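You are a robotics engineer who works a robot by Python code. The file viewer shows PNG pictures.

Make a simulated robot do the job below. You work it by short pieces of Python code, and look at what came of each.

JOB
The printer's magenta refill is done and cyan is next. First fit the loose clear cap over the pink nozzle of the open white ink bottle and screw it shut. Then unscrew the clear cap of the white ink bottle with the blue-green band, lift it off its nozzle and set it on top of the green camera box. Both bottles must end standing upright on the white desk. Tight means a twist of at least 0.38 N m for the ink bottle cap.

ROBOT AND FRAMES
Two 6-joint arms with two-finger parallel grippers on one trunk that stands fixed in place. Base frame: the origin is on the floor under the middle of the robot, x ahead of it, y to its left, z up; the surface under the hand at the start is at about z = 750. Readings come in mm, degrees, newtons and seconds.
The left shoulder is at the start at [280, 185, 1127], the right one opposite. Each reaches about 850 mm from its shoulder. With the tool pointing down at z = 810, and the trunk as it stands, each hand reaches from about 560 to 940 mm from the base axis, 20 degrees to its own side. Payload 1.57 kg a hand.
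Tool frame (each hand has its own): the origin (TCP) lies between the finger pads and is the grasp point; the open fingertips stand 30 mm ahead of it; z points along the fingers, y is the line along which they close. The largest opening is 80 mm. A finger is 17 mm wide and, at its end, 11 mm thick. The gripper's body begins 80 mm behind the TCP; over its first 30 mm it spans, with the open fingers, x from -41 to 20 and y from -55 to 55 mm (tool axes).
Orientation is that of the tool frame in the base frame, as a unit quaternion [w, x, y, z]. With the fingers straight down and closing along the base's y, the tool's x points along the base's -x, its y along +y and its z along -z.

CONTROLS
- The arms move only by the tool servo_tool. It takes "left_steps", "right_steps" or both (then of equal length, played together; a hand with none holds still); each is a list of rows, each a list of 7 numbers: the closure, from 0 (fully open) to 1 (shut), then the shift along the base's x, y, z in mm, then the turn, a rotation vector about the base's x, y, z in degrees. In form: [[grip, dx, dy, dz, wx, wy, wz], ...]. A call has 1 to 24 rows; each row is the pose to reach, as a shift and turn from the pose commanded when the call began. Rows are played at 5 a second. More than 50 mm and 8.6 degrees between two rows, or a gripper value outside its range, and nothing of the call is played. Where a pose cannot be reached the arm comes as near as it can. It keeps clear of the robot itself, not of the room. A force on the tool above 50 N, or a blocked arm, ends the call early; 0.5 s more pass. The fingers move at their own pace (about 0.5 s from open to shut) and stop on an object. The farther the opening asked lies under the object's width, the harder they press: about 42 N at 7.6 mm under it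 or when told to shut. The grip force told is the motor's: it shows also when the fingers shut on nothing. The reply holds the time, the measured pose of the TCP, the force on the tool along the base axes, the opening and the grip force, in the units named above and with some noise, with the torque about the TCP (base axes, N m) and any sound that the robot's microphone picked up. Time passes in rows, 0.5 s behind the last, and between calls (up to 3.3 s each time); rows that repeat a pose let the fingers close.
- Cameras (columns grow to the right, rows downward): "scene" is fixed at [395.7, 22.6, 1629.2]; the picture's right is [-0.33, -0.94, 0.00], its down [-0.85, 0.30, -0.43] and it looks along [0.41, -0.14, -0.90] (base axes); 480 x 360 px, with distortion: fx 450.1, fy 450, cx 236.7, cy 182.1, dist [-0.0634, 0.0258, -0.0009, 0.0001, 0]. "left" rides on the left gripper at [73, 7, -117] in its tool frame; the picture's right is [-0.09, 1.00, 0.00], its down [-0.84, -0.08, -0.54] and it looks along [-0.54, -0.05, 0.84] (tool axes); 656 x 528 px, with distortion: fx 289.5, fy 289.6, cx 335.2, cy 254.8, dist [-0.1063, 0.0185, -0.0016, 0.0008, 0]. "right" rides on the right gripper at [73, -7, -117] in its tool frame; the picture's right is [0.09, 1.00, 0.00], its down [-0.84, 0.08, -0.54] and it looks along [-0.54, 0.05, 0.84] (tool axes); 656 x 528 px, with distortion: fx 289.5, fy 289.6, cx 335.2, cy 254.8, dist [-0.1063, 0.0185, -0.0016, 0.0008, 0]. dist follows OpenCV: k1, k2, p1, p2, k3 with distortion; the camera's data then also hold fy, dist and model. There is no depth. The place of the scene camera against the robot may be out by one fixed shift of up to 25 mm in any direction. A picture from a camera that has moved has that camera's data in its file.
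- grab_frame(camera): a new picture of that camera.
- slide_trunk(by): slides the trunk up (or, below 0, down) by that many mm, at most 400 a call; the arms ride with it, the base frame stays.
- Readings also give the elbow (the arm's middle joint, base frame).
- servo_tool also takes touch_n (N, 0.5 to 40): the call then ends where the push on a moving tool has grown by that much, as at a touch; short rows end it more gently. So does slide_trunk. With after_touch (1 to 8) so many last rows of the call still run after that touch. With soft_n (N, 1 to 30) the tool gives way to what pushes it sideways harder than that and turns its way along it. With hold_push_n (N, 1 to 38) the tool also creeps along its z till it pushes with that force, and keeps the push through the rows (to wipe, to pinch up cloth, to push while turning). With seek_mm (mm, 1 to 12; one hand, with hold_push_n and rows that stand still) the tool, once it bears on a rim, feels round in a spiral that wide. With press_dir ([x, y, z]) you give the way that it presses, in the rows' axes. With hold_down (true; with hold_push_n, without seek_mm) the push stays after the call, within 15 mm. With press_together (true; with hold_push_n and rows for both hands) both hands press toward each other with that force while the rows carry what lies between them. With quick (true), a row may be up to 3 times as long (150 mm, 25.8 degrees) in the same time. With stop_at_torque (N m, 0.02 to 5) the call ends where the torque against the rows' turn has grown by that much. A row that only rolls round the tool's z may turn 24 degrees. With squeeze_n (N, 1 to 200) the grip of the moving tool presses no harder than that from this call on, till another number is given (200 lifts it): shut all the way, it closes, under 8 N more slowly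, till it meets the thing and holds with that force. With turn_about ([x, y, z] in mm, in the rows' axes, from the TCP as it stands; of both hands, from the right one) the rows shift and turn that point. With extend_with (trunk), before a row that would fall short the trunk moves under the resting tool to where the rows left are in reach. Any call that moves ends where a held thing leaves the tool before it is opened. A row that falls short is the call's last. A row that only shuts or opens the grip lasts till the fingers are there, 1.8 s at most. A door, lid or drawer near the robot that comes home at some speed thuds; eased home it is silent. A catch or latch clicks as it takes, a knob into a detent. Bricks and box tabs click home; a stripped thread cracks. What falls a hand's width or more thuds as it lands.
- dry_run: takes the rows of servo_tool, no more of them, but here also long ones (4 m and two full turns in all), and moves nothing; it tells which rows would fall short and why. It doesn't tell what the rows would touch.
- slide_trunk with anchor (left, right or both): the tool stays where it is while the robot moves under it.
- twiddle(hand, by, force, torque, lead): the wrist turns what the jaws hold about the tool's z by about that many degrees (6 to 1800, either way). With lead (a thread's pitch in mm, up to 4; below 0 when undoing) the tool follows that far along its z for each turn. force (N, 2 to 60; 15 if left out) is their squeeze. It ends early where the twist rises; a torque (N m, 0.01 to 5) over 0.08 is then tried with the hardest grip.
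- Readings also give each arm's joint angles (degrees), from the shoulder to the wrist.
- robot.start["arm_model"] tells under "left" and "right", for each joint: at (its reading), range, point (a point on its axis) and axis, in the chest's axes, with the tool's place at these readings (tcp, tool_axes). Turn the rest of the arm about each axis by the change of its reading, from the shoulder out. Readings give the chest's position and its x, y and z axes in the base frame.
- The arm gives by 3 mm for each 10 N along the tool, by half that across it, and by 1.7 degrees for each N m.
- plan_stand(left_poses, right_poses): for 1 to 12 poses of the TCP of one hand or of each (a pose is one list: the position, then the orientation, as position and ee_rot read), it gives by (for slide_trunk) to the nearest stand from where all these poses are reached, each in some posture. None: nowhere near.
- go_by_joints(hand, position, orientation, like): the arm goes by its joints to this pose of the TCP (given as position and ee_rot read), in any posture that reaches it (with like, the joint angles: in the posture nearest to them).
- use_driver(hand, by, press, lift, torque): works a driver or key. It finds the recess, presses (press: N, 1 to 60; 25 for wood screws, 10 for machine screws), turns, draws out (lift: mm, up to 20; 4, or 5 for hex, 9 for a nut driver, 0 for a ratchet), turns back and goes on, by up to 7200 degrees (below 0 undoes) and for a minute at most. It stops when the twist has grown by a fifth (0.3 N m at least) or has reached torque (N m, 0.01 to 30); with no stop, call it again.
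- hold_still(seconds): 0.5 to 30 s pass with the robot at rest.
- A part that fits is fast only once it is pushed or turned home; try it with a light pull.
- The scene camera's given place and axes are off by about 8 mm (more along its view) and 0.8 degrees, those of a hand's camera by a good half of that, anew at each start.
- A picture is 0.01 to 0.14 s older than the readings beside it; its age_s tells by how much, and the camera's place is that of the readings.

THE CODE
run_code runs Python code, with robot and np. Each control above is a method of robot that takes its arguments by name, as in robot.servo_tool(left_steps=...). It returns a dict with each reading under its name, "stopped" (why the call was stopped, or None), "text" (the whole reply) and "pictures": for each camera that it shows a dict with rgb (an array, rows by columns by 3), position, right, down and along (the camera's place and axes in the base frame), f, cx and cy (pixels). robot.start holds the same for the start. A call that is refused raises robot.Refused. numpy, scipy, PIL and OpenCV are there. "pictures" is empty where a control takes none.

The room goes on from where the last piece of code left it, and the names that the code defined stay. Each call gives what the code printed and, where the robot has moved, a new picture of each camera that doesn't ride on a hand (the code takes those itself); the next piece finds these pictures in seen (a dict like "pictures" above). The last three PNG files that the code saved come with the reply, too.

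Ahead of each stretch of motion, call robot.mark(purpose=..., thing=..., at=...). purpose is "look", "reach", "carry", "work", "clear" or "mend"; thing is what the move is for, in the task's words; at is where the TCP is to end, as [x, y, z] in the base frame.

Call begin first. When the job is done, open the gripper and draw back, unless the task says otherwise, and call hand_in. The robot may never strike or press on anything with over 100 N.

Request:
begin()

```text
The code runs in /workdir/runs/start0.
time: 0.0
left_position: [574.3, 133.0, 1061.1]
left_ee_rot: [0.001, 0.0, 1.0, 0.0]
left_wrist_force: [-0.3, -0.3, -0.6]
left_moment: [0.0, -0.03, 0.0]
left_finger_gap: 79.9
left_grasp_force: 0.0
left_joint angles: [-10.1, 3.7, 0.0, 127.5, 0.0, 48.8, 10.1]
left_elbow: [338.7, 176.0, 1453.4]
right_position: [543.1, -276.5, 1079.2]
right_ee_rot: [-0.001, 0.0, 1.0, 0.0]
right_wrist_force: [-0.1, 0.2, 1.2]
right_moment: [0.01, 0.0, 0.06]
right_finger_gap: 80.0
right_grasp_force: 0.0
right_joint angles: [19.2, -1.4, 0.0, 129.7, 0.0, 51.8, -19.2]
right_elbow: [304.8, -192.9, 1454.0]
trunk travel left (down, up): [-722.0, 268.0]
chest position: [280.0, -0.6, 1126.3]
chest axes: [[1.0, 0.0, -0.0001], [0.0, 1.0, 0.0], [0.0001, 0.0, 1.0]]
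at 0 s; pictures: scene
```

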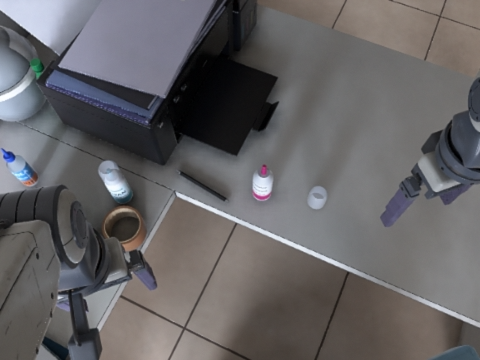

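```python
from PIL import Image
import cv2, json
print(robot.start.keys())
print(robot.start['arm_model'])
P={}
for c in ['scene','left','right']:
    r=robot.grab_frame(camera=c)
    p=r['pictures'][c]; P[c]=p
    print({k:v for k,v in p.items() if k!='rgb'})
    im=Image.fromarray(p['rgb']); 
    s=3 if c=='scene' else 2
    im.resize((im.width*s,im.height*s),Image.LANCZOS).save(f'{c}0.png')
print(r)
```

```text
dict_keys(['stopped', 'text', 'time', 'left_position', 'left_ee_rot', 'left_wrist_force', 'left_moment', 'left_finger_gap', 'left_grasp_force', 'left_joint angles', 'left_elbow', 'right_position', 'right_ee_rot', 'right_wrist_force', 'right_moment', 'right_finger_gap', 'right_grasp_force', 'right_joint angles', 'right_elbow', 'trunk travel left (down, up)', 'chest position', 'chest axes', 'pictures', 'arm_model'])
{'left': {'at': [-10.07, 3.69, 0.0, 127.52, -0.01, 48.8, 10.07], 'range': [[-112.0, 112.0], [-18.0, 155.0], [0.0, 0.0], [2.0, 147.0], [-164.0, 164.0], [-115.0, 115.0], [-172.0, 172.0]], 'point': [[-0.1, 185.0, -99.9], [-0.1, 185.0, 0.1], [6.2, 183.9, 98.5], [55.6, 175.1, 325.8], [147.7, 158.8, 291.0], [294.5, 132.7, 160.5], [294.5, 132.7, 90.5]], 'axis': [[-0.0001, 0.0, 1.0], [0.1749, 0.9846, 0.0], [0.0, 0.0, 0.0], [0.1749, 0.9846, 0.0], [-0.7408, 0.1316, 0.6587], [0.175, 0.9846, 0.0001], [0.0, -0.0001, 1.0]], 'slides': [False, False, False, False, False, False, False], 'tcp': [294.4, 132.7, -64.5], 'tool_axes': [[-1.0, 0.0, 0.0], [0.0, 1.0, 0.0001], [0.0, 0.0001, -1.0]]}, 'right': {'at': [19.16, -1.44, 0.0, 129.68, 0.0, 51.76, -19.16], 'range': [[-112.0, 112.0], [-18.0, 155.0], [0.0, 0.0], [2.0, 147.0], [-164.0, 164.0], [-115.0, 115.0], [-172.0, 172.0]], 'point': [[-0.1, -185.0, -99.9], [-0.1, -185.0, 0.1], [-2.4, -184.2, 98.7], [25.6, -193.9, 329.5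], [115.5, -225.2, 299.7], [262.6, -276.3, 177.1], [262.6, -276.3, 107.1]], 'axis': [[0.0001, 0.0, -1.0], [0.3283, 0.9446, 0.0], [0.0, 0.0, 0.0], [0.3283, 0.9446, 0.0], [0.742, -0.2579, -0.6188], [0.3282, 0.9446, 0.0], [0.0001, -0.0001, -1.0]], 'slides': [False, False, False, False, False, False, False], 'tcp': [262.6, -276.3, -47.9], 'tool_axes': [[-1.0, 0.0, -0.0001], [0.0, 1.0, -0.0001], [0.0001, -0.0001, -1.0]]}}
{'position': array([ 395.7,   22.6, 1629.2]), 'right': array([-0.328 , -0.9447,  0.    ]), 'down': array([-0.8531,  0.2962, -0.4296]), 'along': array([ 0.4058, -0.1409, -0.903 ]), 'f': 450.1, 'cx': 236.7, 'cy': 182.1, 'fy': 450.0, 'dist': array([-0.0634,  0.0258, -0.0009,  0.0001,  0.    ]), 'model': 'radial', 'age_s': 0.069}
{'position': array([ 502.2,  139.9, 1178.7]), 'right': array([0.093 , 0.9956, 0.0013]), 'down': array([ 0.8371, -0.0789,  0.5413]), 'along': array([ 0.539 , -0.0492, -0.8408]), 'f': 289.5, 'cx': 335.2, 'cy': 254.8, 'fy': 289.6, 'dist': array([-0.1063,  0.0185, -0.0016,  0.0008,  0.    ]), 'model': 'radial', 'age_s': 0.031}
{'position': array([ 469.4, -282.1, 1195.7]), 'right': array([-9.110e-02,  9.958e-01,  1.000e-04]), 'down': array([0.8378, 0.0767, 0.5405]), 'along': array([ 0.5383,  0.0494, -0.8414]), 'f': 289.5, 'cx': 335.2, 'cy': 254.8, 'fy': 289.6, 'dist': array([-0.1063,  0.0185, -0.0016,  0.0008,  0.    ]), 'model': 'radial', 'age_s': 0.04}
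{'stopped': None, 'text': 'taken', 'taken': '', 'pictures': {'right': {'position': array([ 469.4, -282.1, 1195.7]), 'right': array([-9.110e-02,  9.958e-01,  1.000e-04]), 'down': array([0.8378, 0.0767, 0.5405]), 'along': array([ 0.5383,  0.0494, -0.8414]), 'f': 289.5, 'cx': 335.2, 'cy': 254.8, 'fy': 289.6, 'dist': array([-0.1063,  0.0185, -0.0016,  0.0008,  0.    ]), 'model': 'radial', 'age_s': 0.04, 'rgb': array([[[109, 106, 106],
        [109, 107, 107],
        [109, 108, 107],
        ...,
        [219, 207, 199],
        [218, 205, 198],
        [219, 206, 200]],

       [[108, 105, 105],
        [109, 107, 107],
        [108, 106, 107],
        ...,
        [219, 206, 199],
        [219, 206, 200],
        [218, 205, 199]],

       [[109, 106, 105],
        [109, 107, 106],
        [109, 107, 107],
        ...,
        [219, 206, 199],
        [218, 205, 199],
        [219, 206, 200]],

       ...,

       [[121, 116, 116],
        [125, 119, 119],
        [130, 125, 123],
        ...,
        [201, 196, 197],
        [201, 198, 198],
        [202, 199, 200]],

       [[116, 111, 110],
        [127, 122, 121],
        [136, 131, 130],
        ...,
        [201, 197, 198],
        [202, 198, 199],
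        [203, 199, 199]],

       [[116, 111, 109],
        [134, 129, 127],
        [141, 135, 135],
        ...,
        [200, 196, 197],
        [201, 197, 198],
        [202, 198, 198]]], shape=(528, 656, 3), dtype=uint8)}}}
at 0 s; pictures: scene0.png, left0.png, right0.png
```

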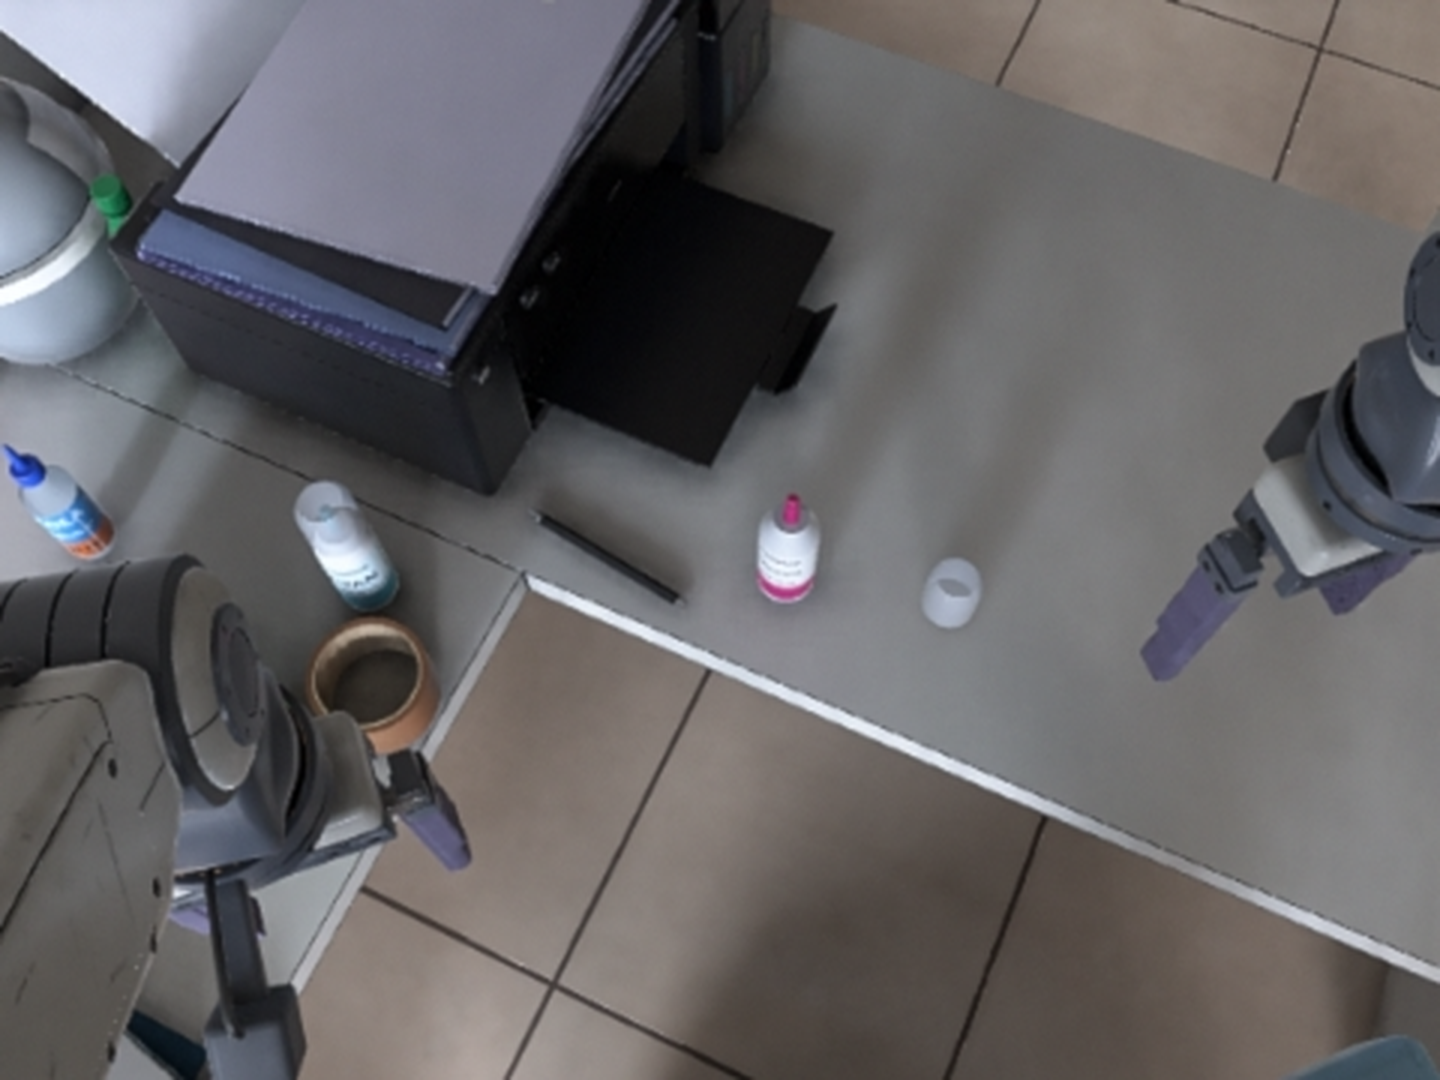

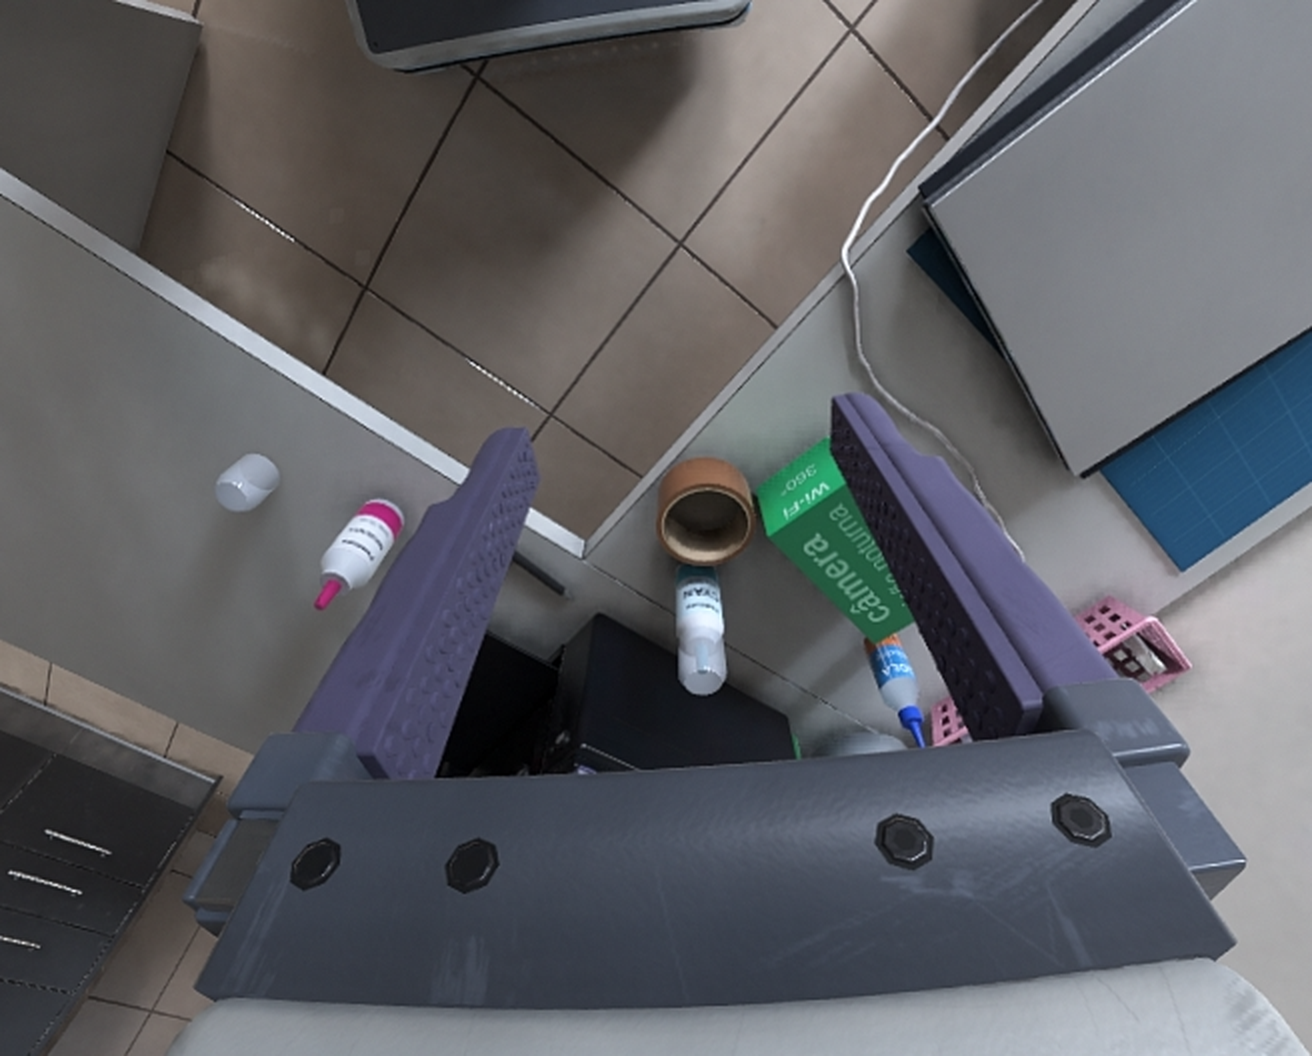

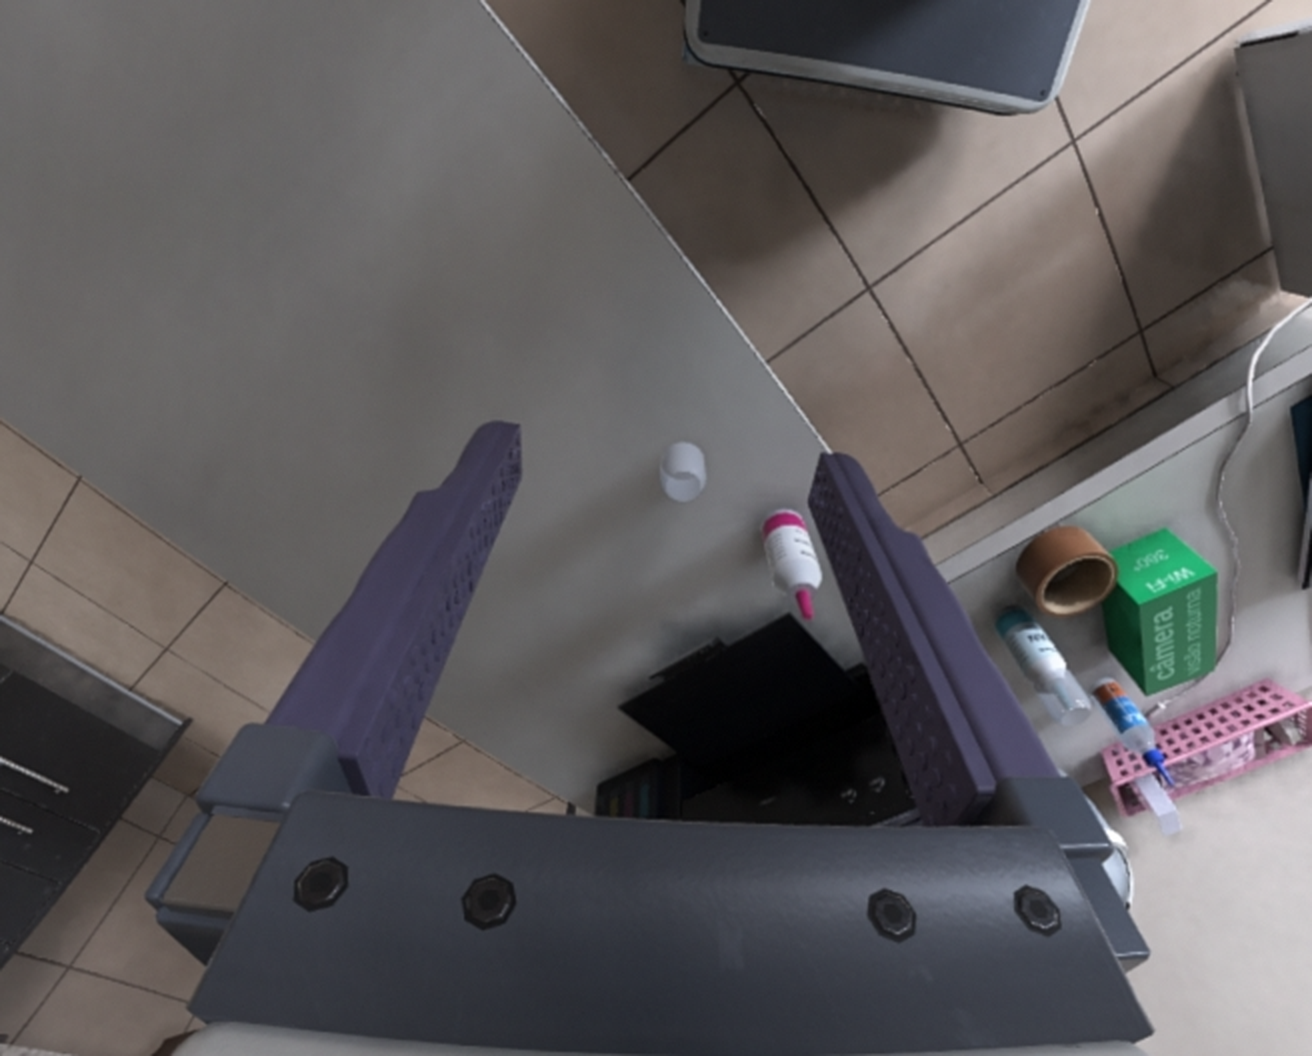

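```python
from scipy.spatial.transform import Rotation as Rot
from PIL import ImageDraw
np.set_printoptions(precision=2,suppress=True,linewidth=160)
def Kmat(p): return np.array([[p['f'],0,p['cx']],[0,p.get('fy',p['f']),p['cy']],[0,0,1.]])
def Rc(p):
    M=np.array([p['right'],p['down'],p['along']],float)
    u,s,vt=np.linalg.svd(M); return u@vt
def ray(p,uv):
    n=cv2.undistortPointsIter(np.array([[uv]],float),Kmat(p),np.array(p['dist'],float),None,None,(3,100,1e-9))[0,0]
    d=Rc(p).T@np.array([n[0],n[1],1.]); return np.array(p['position'],float),d/np.linalg.norm(d)
def onz(p,uv,z):
    o,d=ray(p,uv); return o+d*(z-o[2])/d[2]
def proj(p,X):
    X=np.atleast_2d(np.array(X,float))
    Xc=(X-p['position'])@Rc(p).T
    return cv2.projectPoints(Xc,np.zeros(3),np.zeros(3),Kmat(p),np.array(p['dist'],float))[0][:,0]
def tri(obs):
    A=np.zeros((3,3));b=np.zeros(3);rs=[]
    for p,uv in obs:
        o,d=ray(p,uv);M=np.eye(3)-np.outer(d,d);A+=M;b+=M@o;rs.append((o,M))
    X=np.linalg.solve(A,b); return X,np.array([np.linalg.norm(M@(X-o)) for o,M in rs])
def crop(p,box,s=8,grid=10,gamma=1.0,pts=None):
    x0,y0,x1,y1=box
    a=p['rgb']
    if gamma!=1: a=(255*(a/255.)**gamma).astype(np.uint8)
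    im=Image.fromarray(a).crop(box).resize(((x1-x0)*s,(y1-y0)*s),Image.BICUBIC)
    d=ImageDraw.Draw(im)
    for x in range((x0//grid+1)*grid,x1,grid):
        X=(x-x0+.5)*s; d.line([X,0,X,8],fill='yellow'); d.text((X+2,8),str(x),fill='yellow')
    for y in range((y0//grid+1)*grid,y1,grid):
        Y=(y-y0+.5)*s; d.line([0,Y,8,Y],fill='yellow'); d.text((10,Y-4),str(y),fill='yellow')
    for x in range((x0//grid+1)*grid,x1,grid):
        for y in range((y0//grid+1)*grid,y1,grid):
            X=(x-x0+.5)*s;Y=(y-y0+.5)*s; d.point([X,Y],fill='yellow')
    if pts is not None:
        for u,v in pts:
            X=(u-x0+.5)*s;Y=(v-y0+.5)*s; d.ellipse([X-1,Y-1,X+1,Y+1],fill='red')
    return im
def side(ims,name):
    W=sum(i.width for i in ims);H=max(i.height for i in ims)
    o=Image.new('RGB',(W,H));x=0
    for i in ims:o.paste(i,(x,0));x+=i.width
    o.save(name)
side([crop(P['scene'],(240,155,340,220),8),crop(P['scene'],(85,150,165,260),8)],'a.png')
side([crop(P['left'],(100,215,210,315),7),crop(P['left'],(320,205,470,355),6)],'b.png')
side([crop(P['right'],(320,210,420,320),7),crop(P['right'],(485,250,625,380),6)],'c.png')
```

```text
at 0 s; pictures: a.png, b.png, c.png
```

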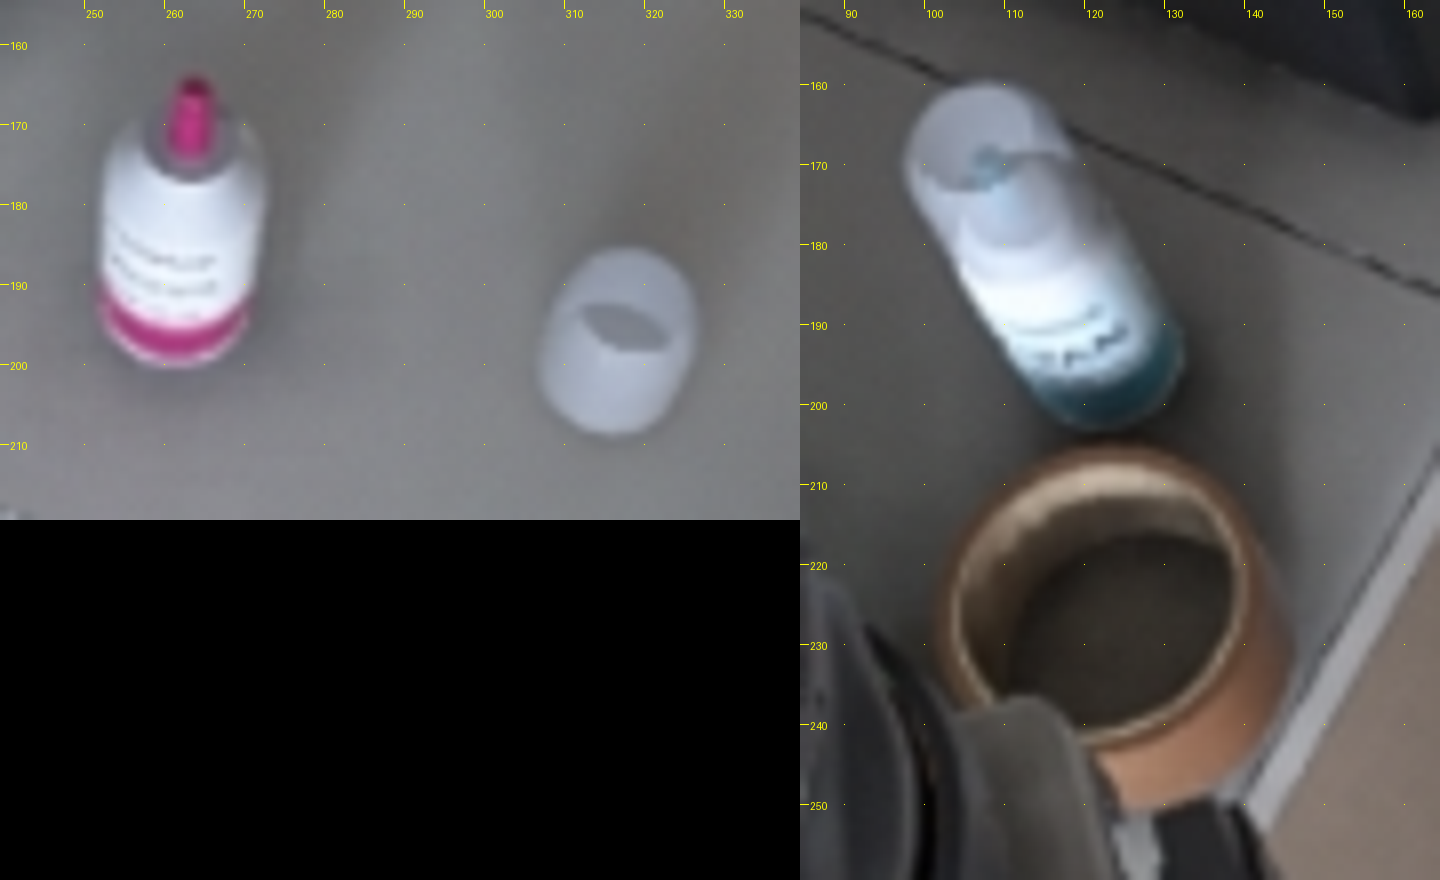

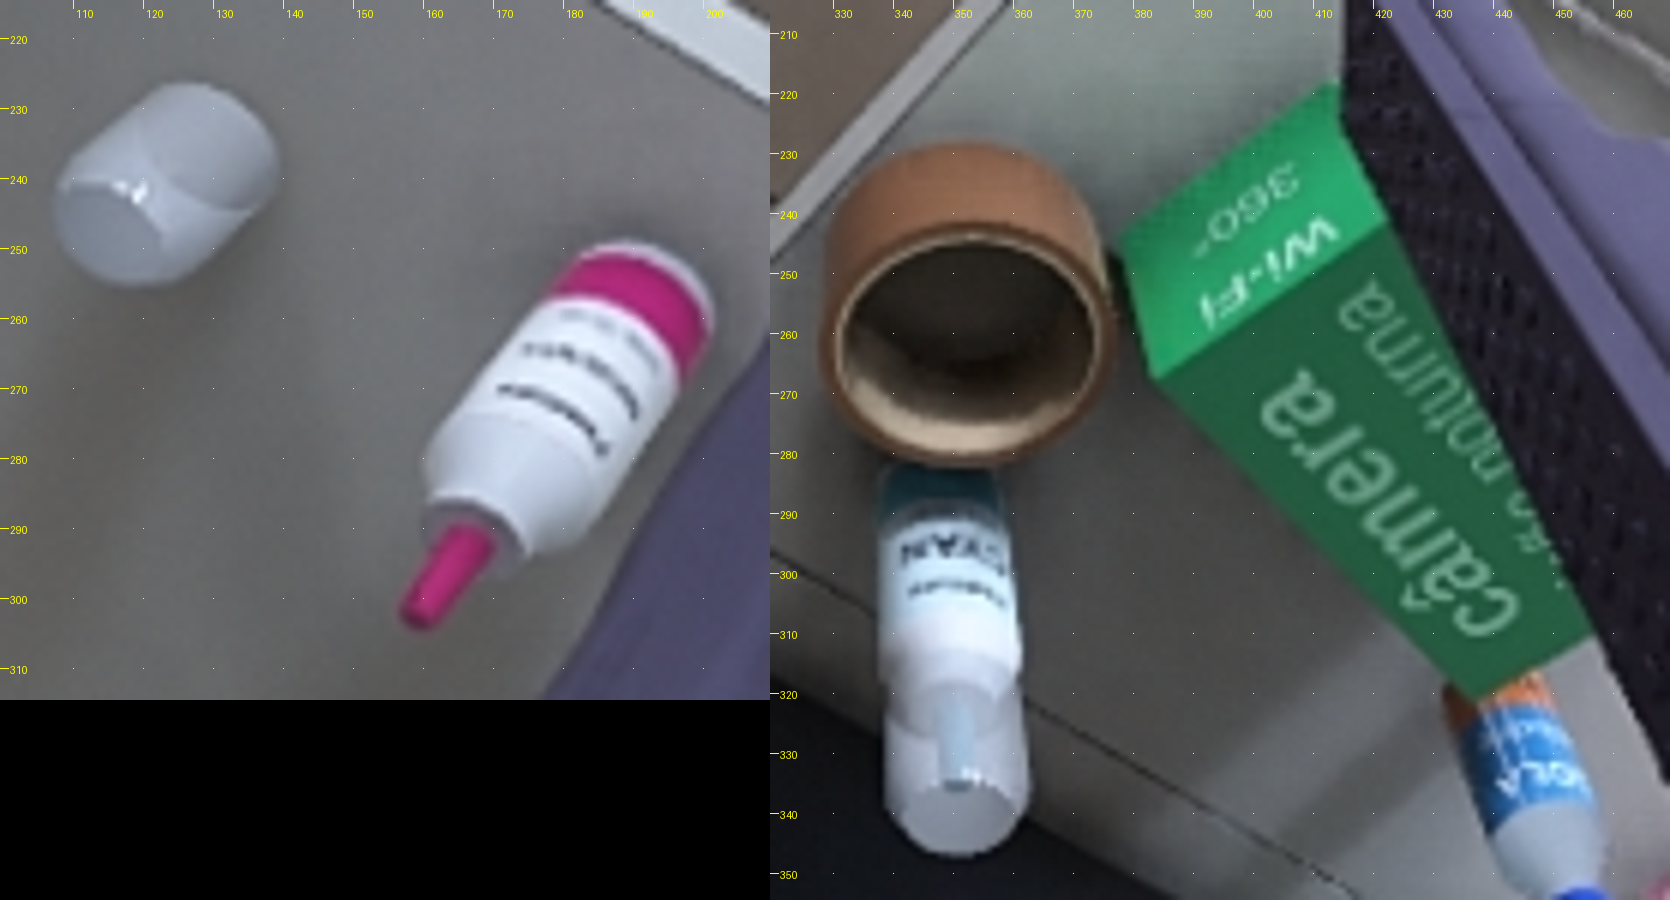

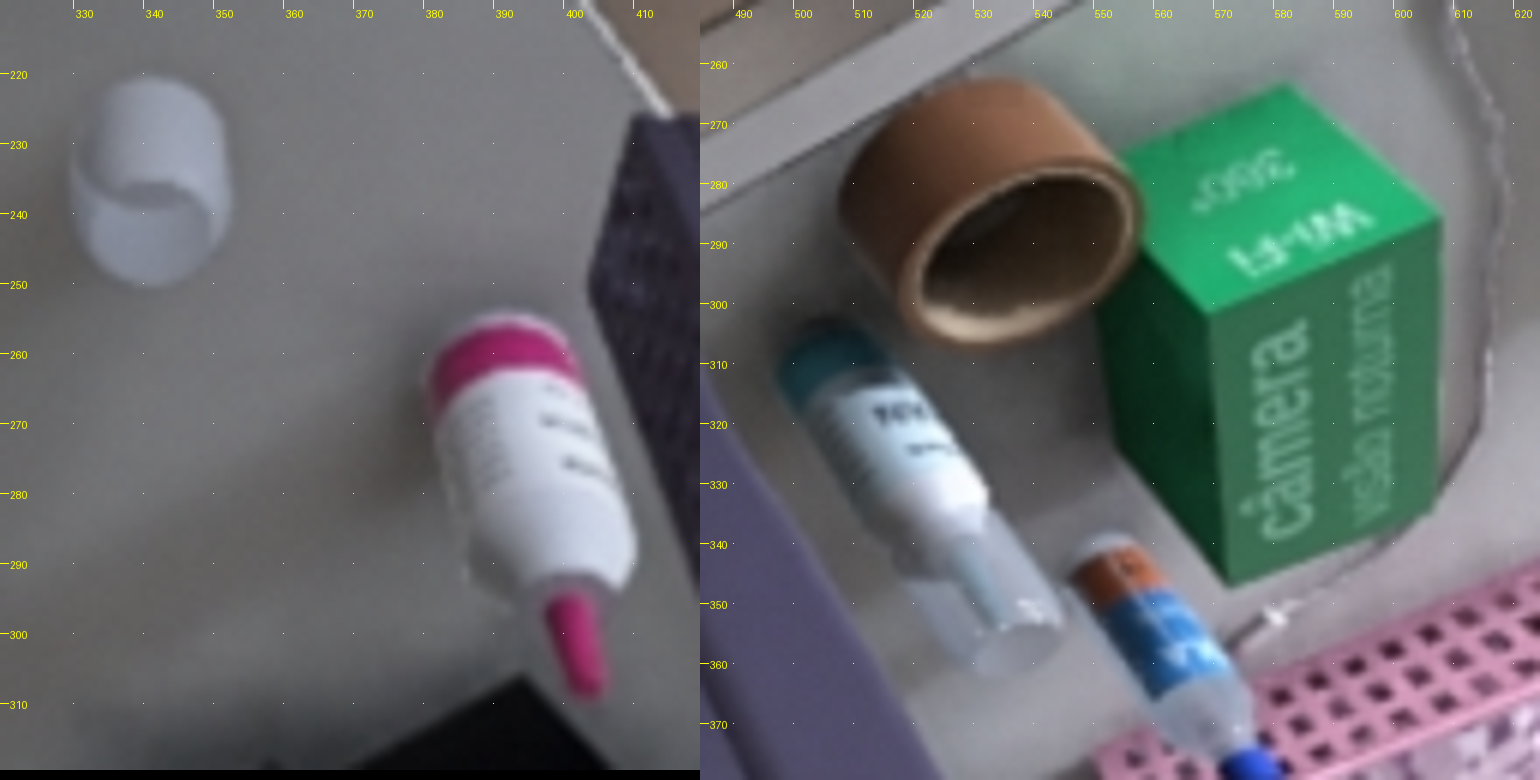

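```python
S,L,R=P['scene'],P['left'],P['right']
def t(n,o): 
    X,e=tri(o);print(n,X,e); return X
t('nozzle tip LR',[(L,(159.3,302.3)),(R,(404,307.5))])
t('nozzle tip all',[(L,(159.3,302.3)),(R,(404,307.5)),(S,(263.7,165.5))])
t('cap top LR',[(L,(115.5,247.5)),(R,(340.8,243))])
t('cap top all',[(L,(115.5,247.5)),(R,(340.8,243)),(S,(318,192))])
t('cyan cap top LR',[(L,(350.7,340.5)),(R,(537,357.5))])
t('cyan cap top all',[(L,(350.7,340.5)),(R,(537,357.5)),(S,(106,166.5))])
t('box c1',[(L,(383,267.5)),(R,(569,301.5))])
t('box c2',[(L,(437.3,321.5)),(R,(572.5,347.3))])
t('box bottom',[(L,(414,217)),(R,(582,263.5))])
t('tape top',[(L,(352.5,262)),(R,(538,291.5))])
t('tape top',[(L,(352.5,262)),(R,(538,291.5)),(S,(122,224))])
for n,p,uv in [('cap L',L,(127.5,235.5)),('cap R',R,(341.5,230)),('cap S',S,(316,200.5)),('pink L',L,(190,258)),('pink R',R,(391,263.5)),('pink S',S,(261.3,191.5)),('cyan S',S,(122.5,194)),('cyan R',R,(506.5,310.5))]:
    print(n,onz(p,uv,750))
t('desk corner',[(L,(292,278)),(S,(175.5,191.5))])
for uv in [(569,301.5),(572.5,347.3),(607,334),(608,285.5)]: print('box',onz(R,uv,818))
for n,uv in [('printer corner',(490/3,495/3)),('printer back',(190/3,370/3)),('pen1',(535/3,515/3)),('pen2',(685/3,602/3)),('edge',(1440/3,970/3)),('corner',(527/3,575/3)),('edge2',(295/3,985/3)),('glue',(90/3,540/3))]:
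    print(n,onz(S,uv,750))
t('tray corner',[(R,(394.5,306)),(S,(710/3,465/3))])
t('tray corner2',[(R,(309.5,353)),(S,(833/3,232/3))])
t('glue tip',[(R,(586,392)),(S,(7/3,447/3))])
```

```text
nozzle tip LR [ 762.6  -149.28  868.93] [1.57 1.57]
nozzle tip all [ 758.13 -151.56  870.65] [4.43 3.83 6.62]
cap top LR [ 705.52 -251.12  787.59] [1.16 1.16]
cap top all [ 702.27 -253.58  788.98] [3.89 3.95 6.99]
cyan cap top LR [864.62 131.15 873.32] [3.22 3.22]
cyan cap top all [854.82 128.44 876.74] [3.05 7.91 7.74]
box c1 [773.25 190.2  813.01] [5.12 5.12]
box c2 [914.04 293.85 802.94] [4.4 4.4]
box bottom [729.23 253.17 738.97] [7.03 7.03]
tape top [777.93 143.65 782.7 ] [4.2 4.2]
tape top [770.19 139.92 786.95] [3.93 8.2  7.99]
cap L [ 702.01 -250.79  750.  ]
cap R [ 702.64 -249.73  750.  ]
cap S [ 694.54 -259.64  750.  ]
pink L [ 759.35 -149.66  750.  ]
pink R [ 764.35 -150.1   750.  ]
pink S [ 752.45 -157.05  750.  ]
cyan S [844.39 126.12 750.  ]
cyan R [865.33 131.03 750.  ]
desk corner [825.48  21.6  735.12] [7.16 7.16]
box [775.77 187.35 818.  ]
box [903.44 276.11 818.  ]
box [860.11 337.54 818.  ]
box [733.42 248.56 818.  ]
printer corner [883.37  24.66 750.  ]
printer back [1066.48  217.42  750.  ]
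pen1 [856.61  -2.15 750.  ]
pen2 [755.41 -83.5  750.  ]
edge [ 353.84 -456.97  750.  ]
corner [812.25  16.5  750.  ]
edge2 [586.8  233.68 750.  ]
glue [944.28 312.52 750.  ]
tray corner [ 839.64 -131.93  780.99] [1.86 1.86]
tray corner2 [1006.98 -291.89  774.76] [1.07 1.07]
glue tip [959.69 308.53 881.42] [11.04 11.04]
at 0 s; pictures: none, as the robot has not moved
```

```python
from scipy.optimize import least_squares
from scipy.spatial.transform import Slerp
AM=robot.start['arm_model']; CH=np.array(robot.start['chest position'])
def fk(h,q,ch=None,full=False):
    m=AM[h]; ch=CH if ch is None else ch
    Rm=np.eye(3);tv=np.zeros(3);pts=[]
    for i in range(7):
        a=np.array(m['axis'][i]);p=np.array(m['point'][i])
        pts.append(Rm@p+tv+ch)
        if np.linalg.norm(a)<.5: continue
        Ri=Rot.from_rotvec(a/np.linalg.norm(a)*np.radians(q[i]-m['at'][i])).as_matrix()
        tv=tv+Rm@(p-Ri@p);Rm=Rm@Ri
    T=Rot.from_matrix(Rm@np.array(m['tool_axes']).T)
    pos=Rm@np.array(m['tcp'])+tv+ch
    return (pos,T,np.array(pts)) if full else (pos,T)
def ik(h,pos,T,q0):
    idx=[0,1,3,4,5,6]
    def f(x):
        q=np.zeros(7);q[idx]=x;p,r=fk(h,q)
        return np.r_[p-pos,200*(r*T.inv()).as_rotvec(),1e-3*(x-np.array(q0)[idx])]
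    s=least_squares(f,np.array(q0,float)[idx]);q=np.zeros(7);q[idx]=s.x
    return q,np.abs(s.fun[:6]).max()
def ori(az,t):
    a,t=np.radians([az,t]);z=np.array([np.cos(a)*np.cos(t),np.sin(a)*np.cos(t),-np.sin(t)])
    x=np.array([-np.cos(a)*np.sin(t),-np.sin(a)*np.sin(t),-np.cos(t)])
    return Rot.from_matrix(np.c_[x,np.cross(z,x),z])
def q2R(q): return Rot.from_quat([q[1],q[2],q[3],q[0]])
last=robot.start
CMD={h:[np.array(last[h+'_position'],float),ori(0,90),0.0] for h in ['left','right']}
def rows(h,poses):
    p0,R0,_=CMD[h]
    return [[float(g)]+list(map(float,p-p0))+list(map(float,np.degrees((r*R0.inv()).as_rotvec()))) for p,r,g in poses]
def steps(h,poses):
    ps=[CMD[h]]+list(poses)
    return max(np.linalg.norm(a[0]-b[0]) for a,b in zip(ps,ps[1:])),max(np.degrees((a[1]*b[1].inv()).magnitude()) for a,b in zip(ps,ps[1:]))
def ease(n,a=.2):
    t=(np.arange(n)+.5)/n; v=np.minimum(1,np.minimum(t,1-t)/a); return np.cumsum(v)/v.sum()
def show(r):
    print('t',r.get('time'),'stopped',r['stopped'])
    for h in ['left','right']:
        print(h,r[h+'_position'],r[h+'_ee_rot'],'F',r[h+'_wrist_force'],'M',r[h+'_moment'],'gap',r[h+'_finger_gap'],r[h+'_grasp_force'],'q',r[h+'_joint angles'])
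    for k in r:
        if k not in robot.start: print(k,r[k])
def go(left=None,right=None,**kw):
    global last
    a={}
    if left: a['left_steps']=rows('left',left)
    if right: a['right_steps']=rows('right',right)
    r=robot.servo_tool(**a,**kw); last=r
    for h,ps in (('left',left),('right',right)):
        if ps:
            if r['stopped']: CMD[h]=[np.array(r[h+'_position'],float),q2R(r[h+'_ee_rot']),ps[-1][2]]
            else: CMD[h]=list(ps[-1])
    show(r); return r
VIEWS=[]
def snap(tag,cams=('left','right','scene')):
    out={}
    for c in cams:
        ps=[robot.grab_frame(camera=c)['pictures'][c] for _ in range(4)]
        p=dict(ps[-1]); p['rgb']=np.mean([x['rgb'] for x in ps],0).round().astype(np.uint8)
        for k in ['position','right','down','along']: p[k]=np.mean([x[k] for x in ps],0)
        p['cam']=c;p['tag']=tag
        if c!='scene': p['tcp']=np.array(last[c+'_position']);p['rot']=q2R(last[c+'_ee_rot']);p['gap']=last[c+'_finger_gap']
        VIEWS.append(p);out[c]=p
    return out
V0=snap('start')
for c in V0: print(c,V0[c]['position'],P[c]['position'])
pink=np.array([761,-150,792.]);cap=np.array([703,-251,788.])
RL=ori(-35,25)
preL=pink-90*RL.apply([0,0,1])
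qL0=np.array(AM['left']['at']);qR0=np.array(AM['right']['at'])
qL,e=ik('left',preL,RL,[-35,70,0,100,0,-60,0]);print(qL,e)
preR=np.array([703,-251,865.]);RR=ori(140,90)
qR,e=ik('right',preR,RR,[9,40,0,90,0,50,-150]);print(qR,e)
def jpath(h,q0,q1,n,g0,g1,a=.2):
    p0,r0=fk(h,q0);dp=CMD[h][0]-p0
    out=[]
    for s in ease(n,a):
        p,r=fk(h,q0+(q1-q0)*s);out.append((p+dp*(1-s),r,g0+(g1-g0)*s))
    return out
pl=jpath('left',qL0,qL,22,0,0);pr=jpath('right',qR0,qR,22,0,0.25)
print(steps('left',pl),steps('right',pr))
for a,b in list(zip(pl,pr))[::3]:print(a[0],b[0])
print(robot.dry_run(left_steps=rows('left',pl),right_steps=rows('right',pr))['text'])
```

```text
left [ 502.2  139.9 1178.7] [ 502.2  139.9 1178.7]
right [ 469.4 -282.1 1195.7] [ 469.4 -282.1 1195.7]
scene [ 395.7   22.6 1629.2] [ 395.7   22.6 1629.2]
[-34.61  67.69   0.   122.59  -0.36 -75.27  -0.08] 5.898010613236693e-06
[   8.78   45.69    0.    106.32    0.01   28.   -148.78] 1.3819930884829997e-05
(np.float64(29.73614267340069), np.float64(4.184554298542876)) (np.float64(16.77186771464979), np.float64(7.938215019724573))
[ 576.99  131.68 1059.09] [ 544.47 -276.63 1078.38]
[ 615.06  110.35 1029.23] [ 564.72 -278.16 1065.04]
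[669.99  67.53 979.01] [ 598.84 -278.65 1037.25]
[707.25  21.16 933.11] [ 630.23 -276.33 1004.19]
[725.21 -24.57 893.01] [ 657.97 -271.3   966.28]
[723.45 -65.3  860.03] [ 681.19 -263.75  924.04]
[704.8  -94.99 836.66] [ 698.08 -254.72  881.32]
[ 694.18 -103.21  830.04] [ 703. -251.  865.]
every row is in reach
at 0 s; pictures: scene
```

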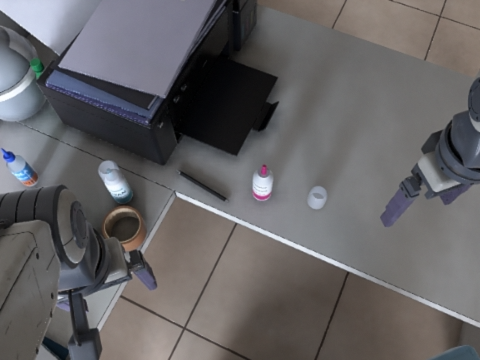

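```python
robot.mark(purpose='reach',thing='loose clear cap (right hand) and open white ink bottle (left hand)',at=[703,-251,865])
r=go(left=pl,right=pr)
V1=snap('pre')
for c in ['left','right']:
    im=Image.fromarray(V1[c]['rgb']);im.resize((im.width*2,im.height*2),Image.LANCZOS).save(c+'1.png')
```

```text
t 4.8 stopped None
left [696.0, -103.0, 831.0] [0.511, 0.253, 0.806, -0.162] F [1.0, 0.2, 0.9] M [-0.01, 0.01, 0.02] gap 79.9 0.1 q [-34.6, 67.4, 0.0, 122.6, -0.4, -74.8, 0.1]
right [703.0, -250.6, 864.7] [0.001, 0.94, -0.342, -0.003] F [-1.0, 0.4, 0.1] M [0.01, -0.01, 0.04] gap 61.3 0.1 q [8.8, 45.8, 0.0, 106.2, -0.2, 28.2, -148.6]
left joints allow a turn about the tool's z of [170.0, -170.0]
right joints allow a turn about the tool's z of [320.0, -20.0]
at 5 s; pictures: scene, left1.png, right1.png
```

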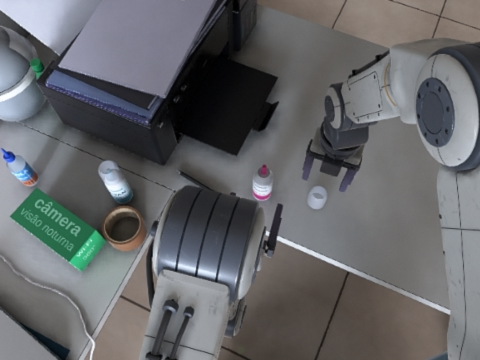

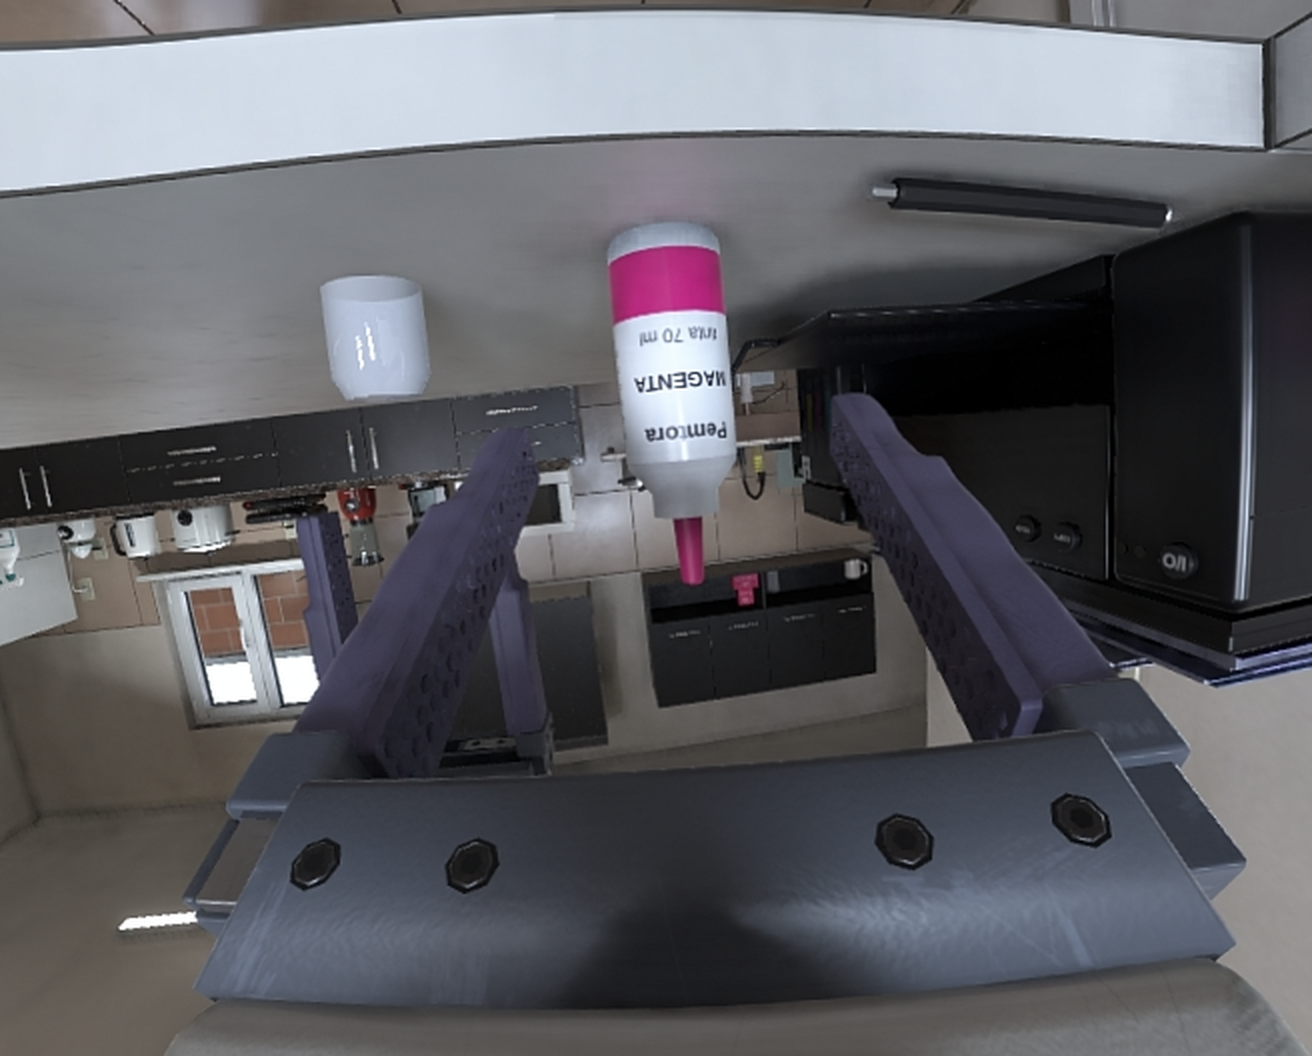

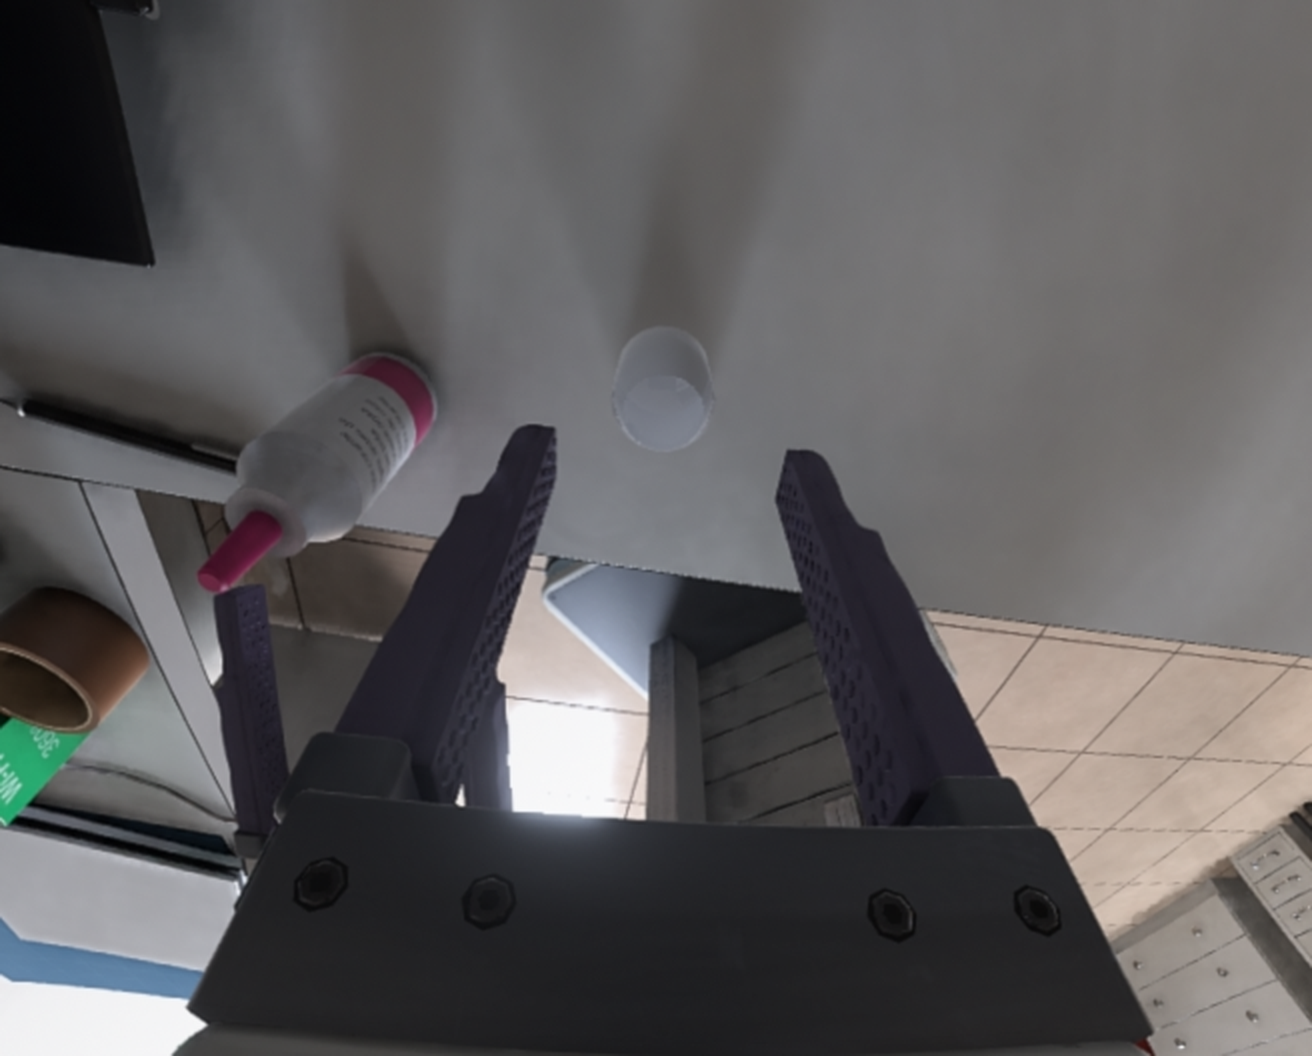

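```python
L1,R1,S1=V1['left'],V1['right'],V1['scene'];L0,R0,S0=V0['left'],V0['right'],V0['scene']
side([crop(L1,(150,125,230,215),8),crop(L1,(290,100,385,305),6)],'a.png')
side([crop(R1,(90,165,230,320),7,gamma=.7),crop(R1,(295,150,370,240),9,gamma=.8)],'b.png')
side([crop(R1,(235,200,290,255),8,gamma=.6),crop(R1,(378,215,433,270),8,gamma=.6),crop(L0,(228,200,283,255),8,gamma=.7),crop(L0,(405,185,460,240),8,gamma=.7)],'c.png')
```

```text
at 5 s; pictures: a.png, b.png, c.png
```

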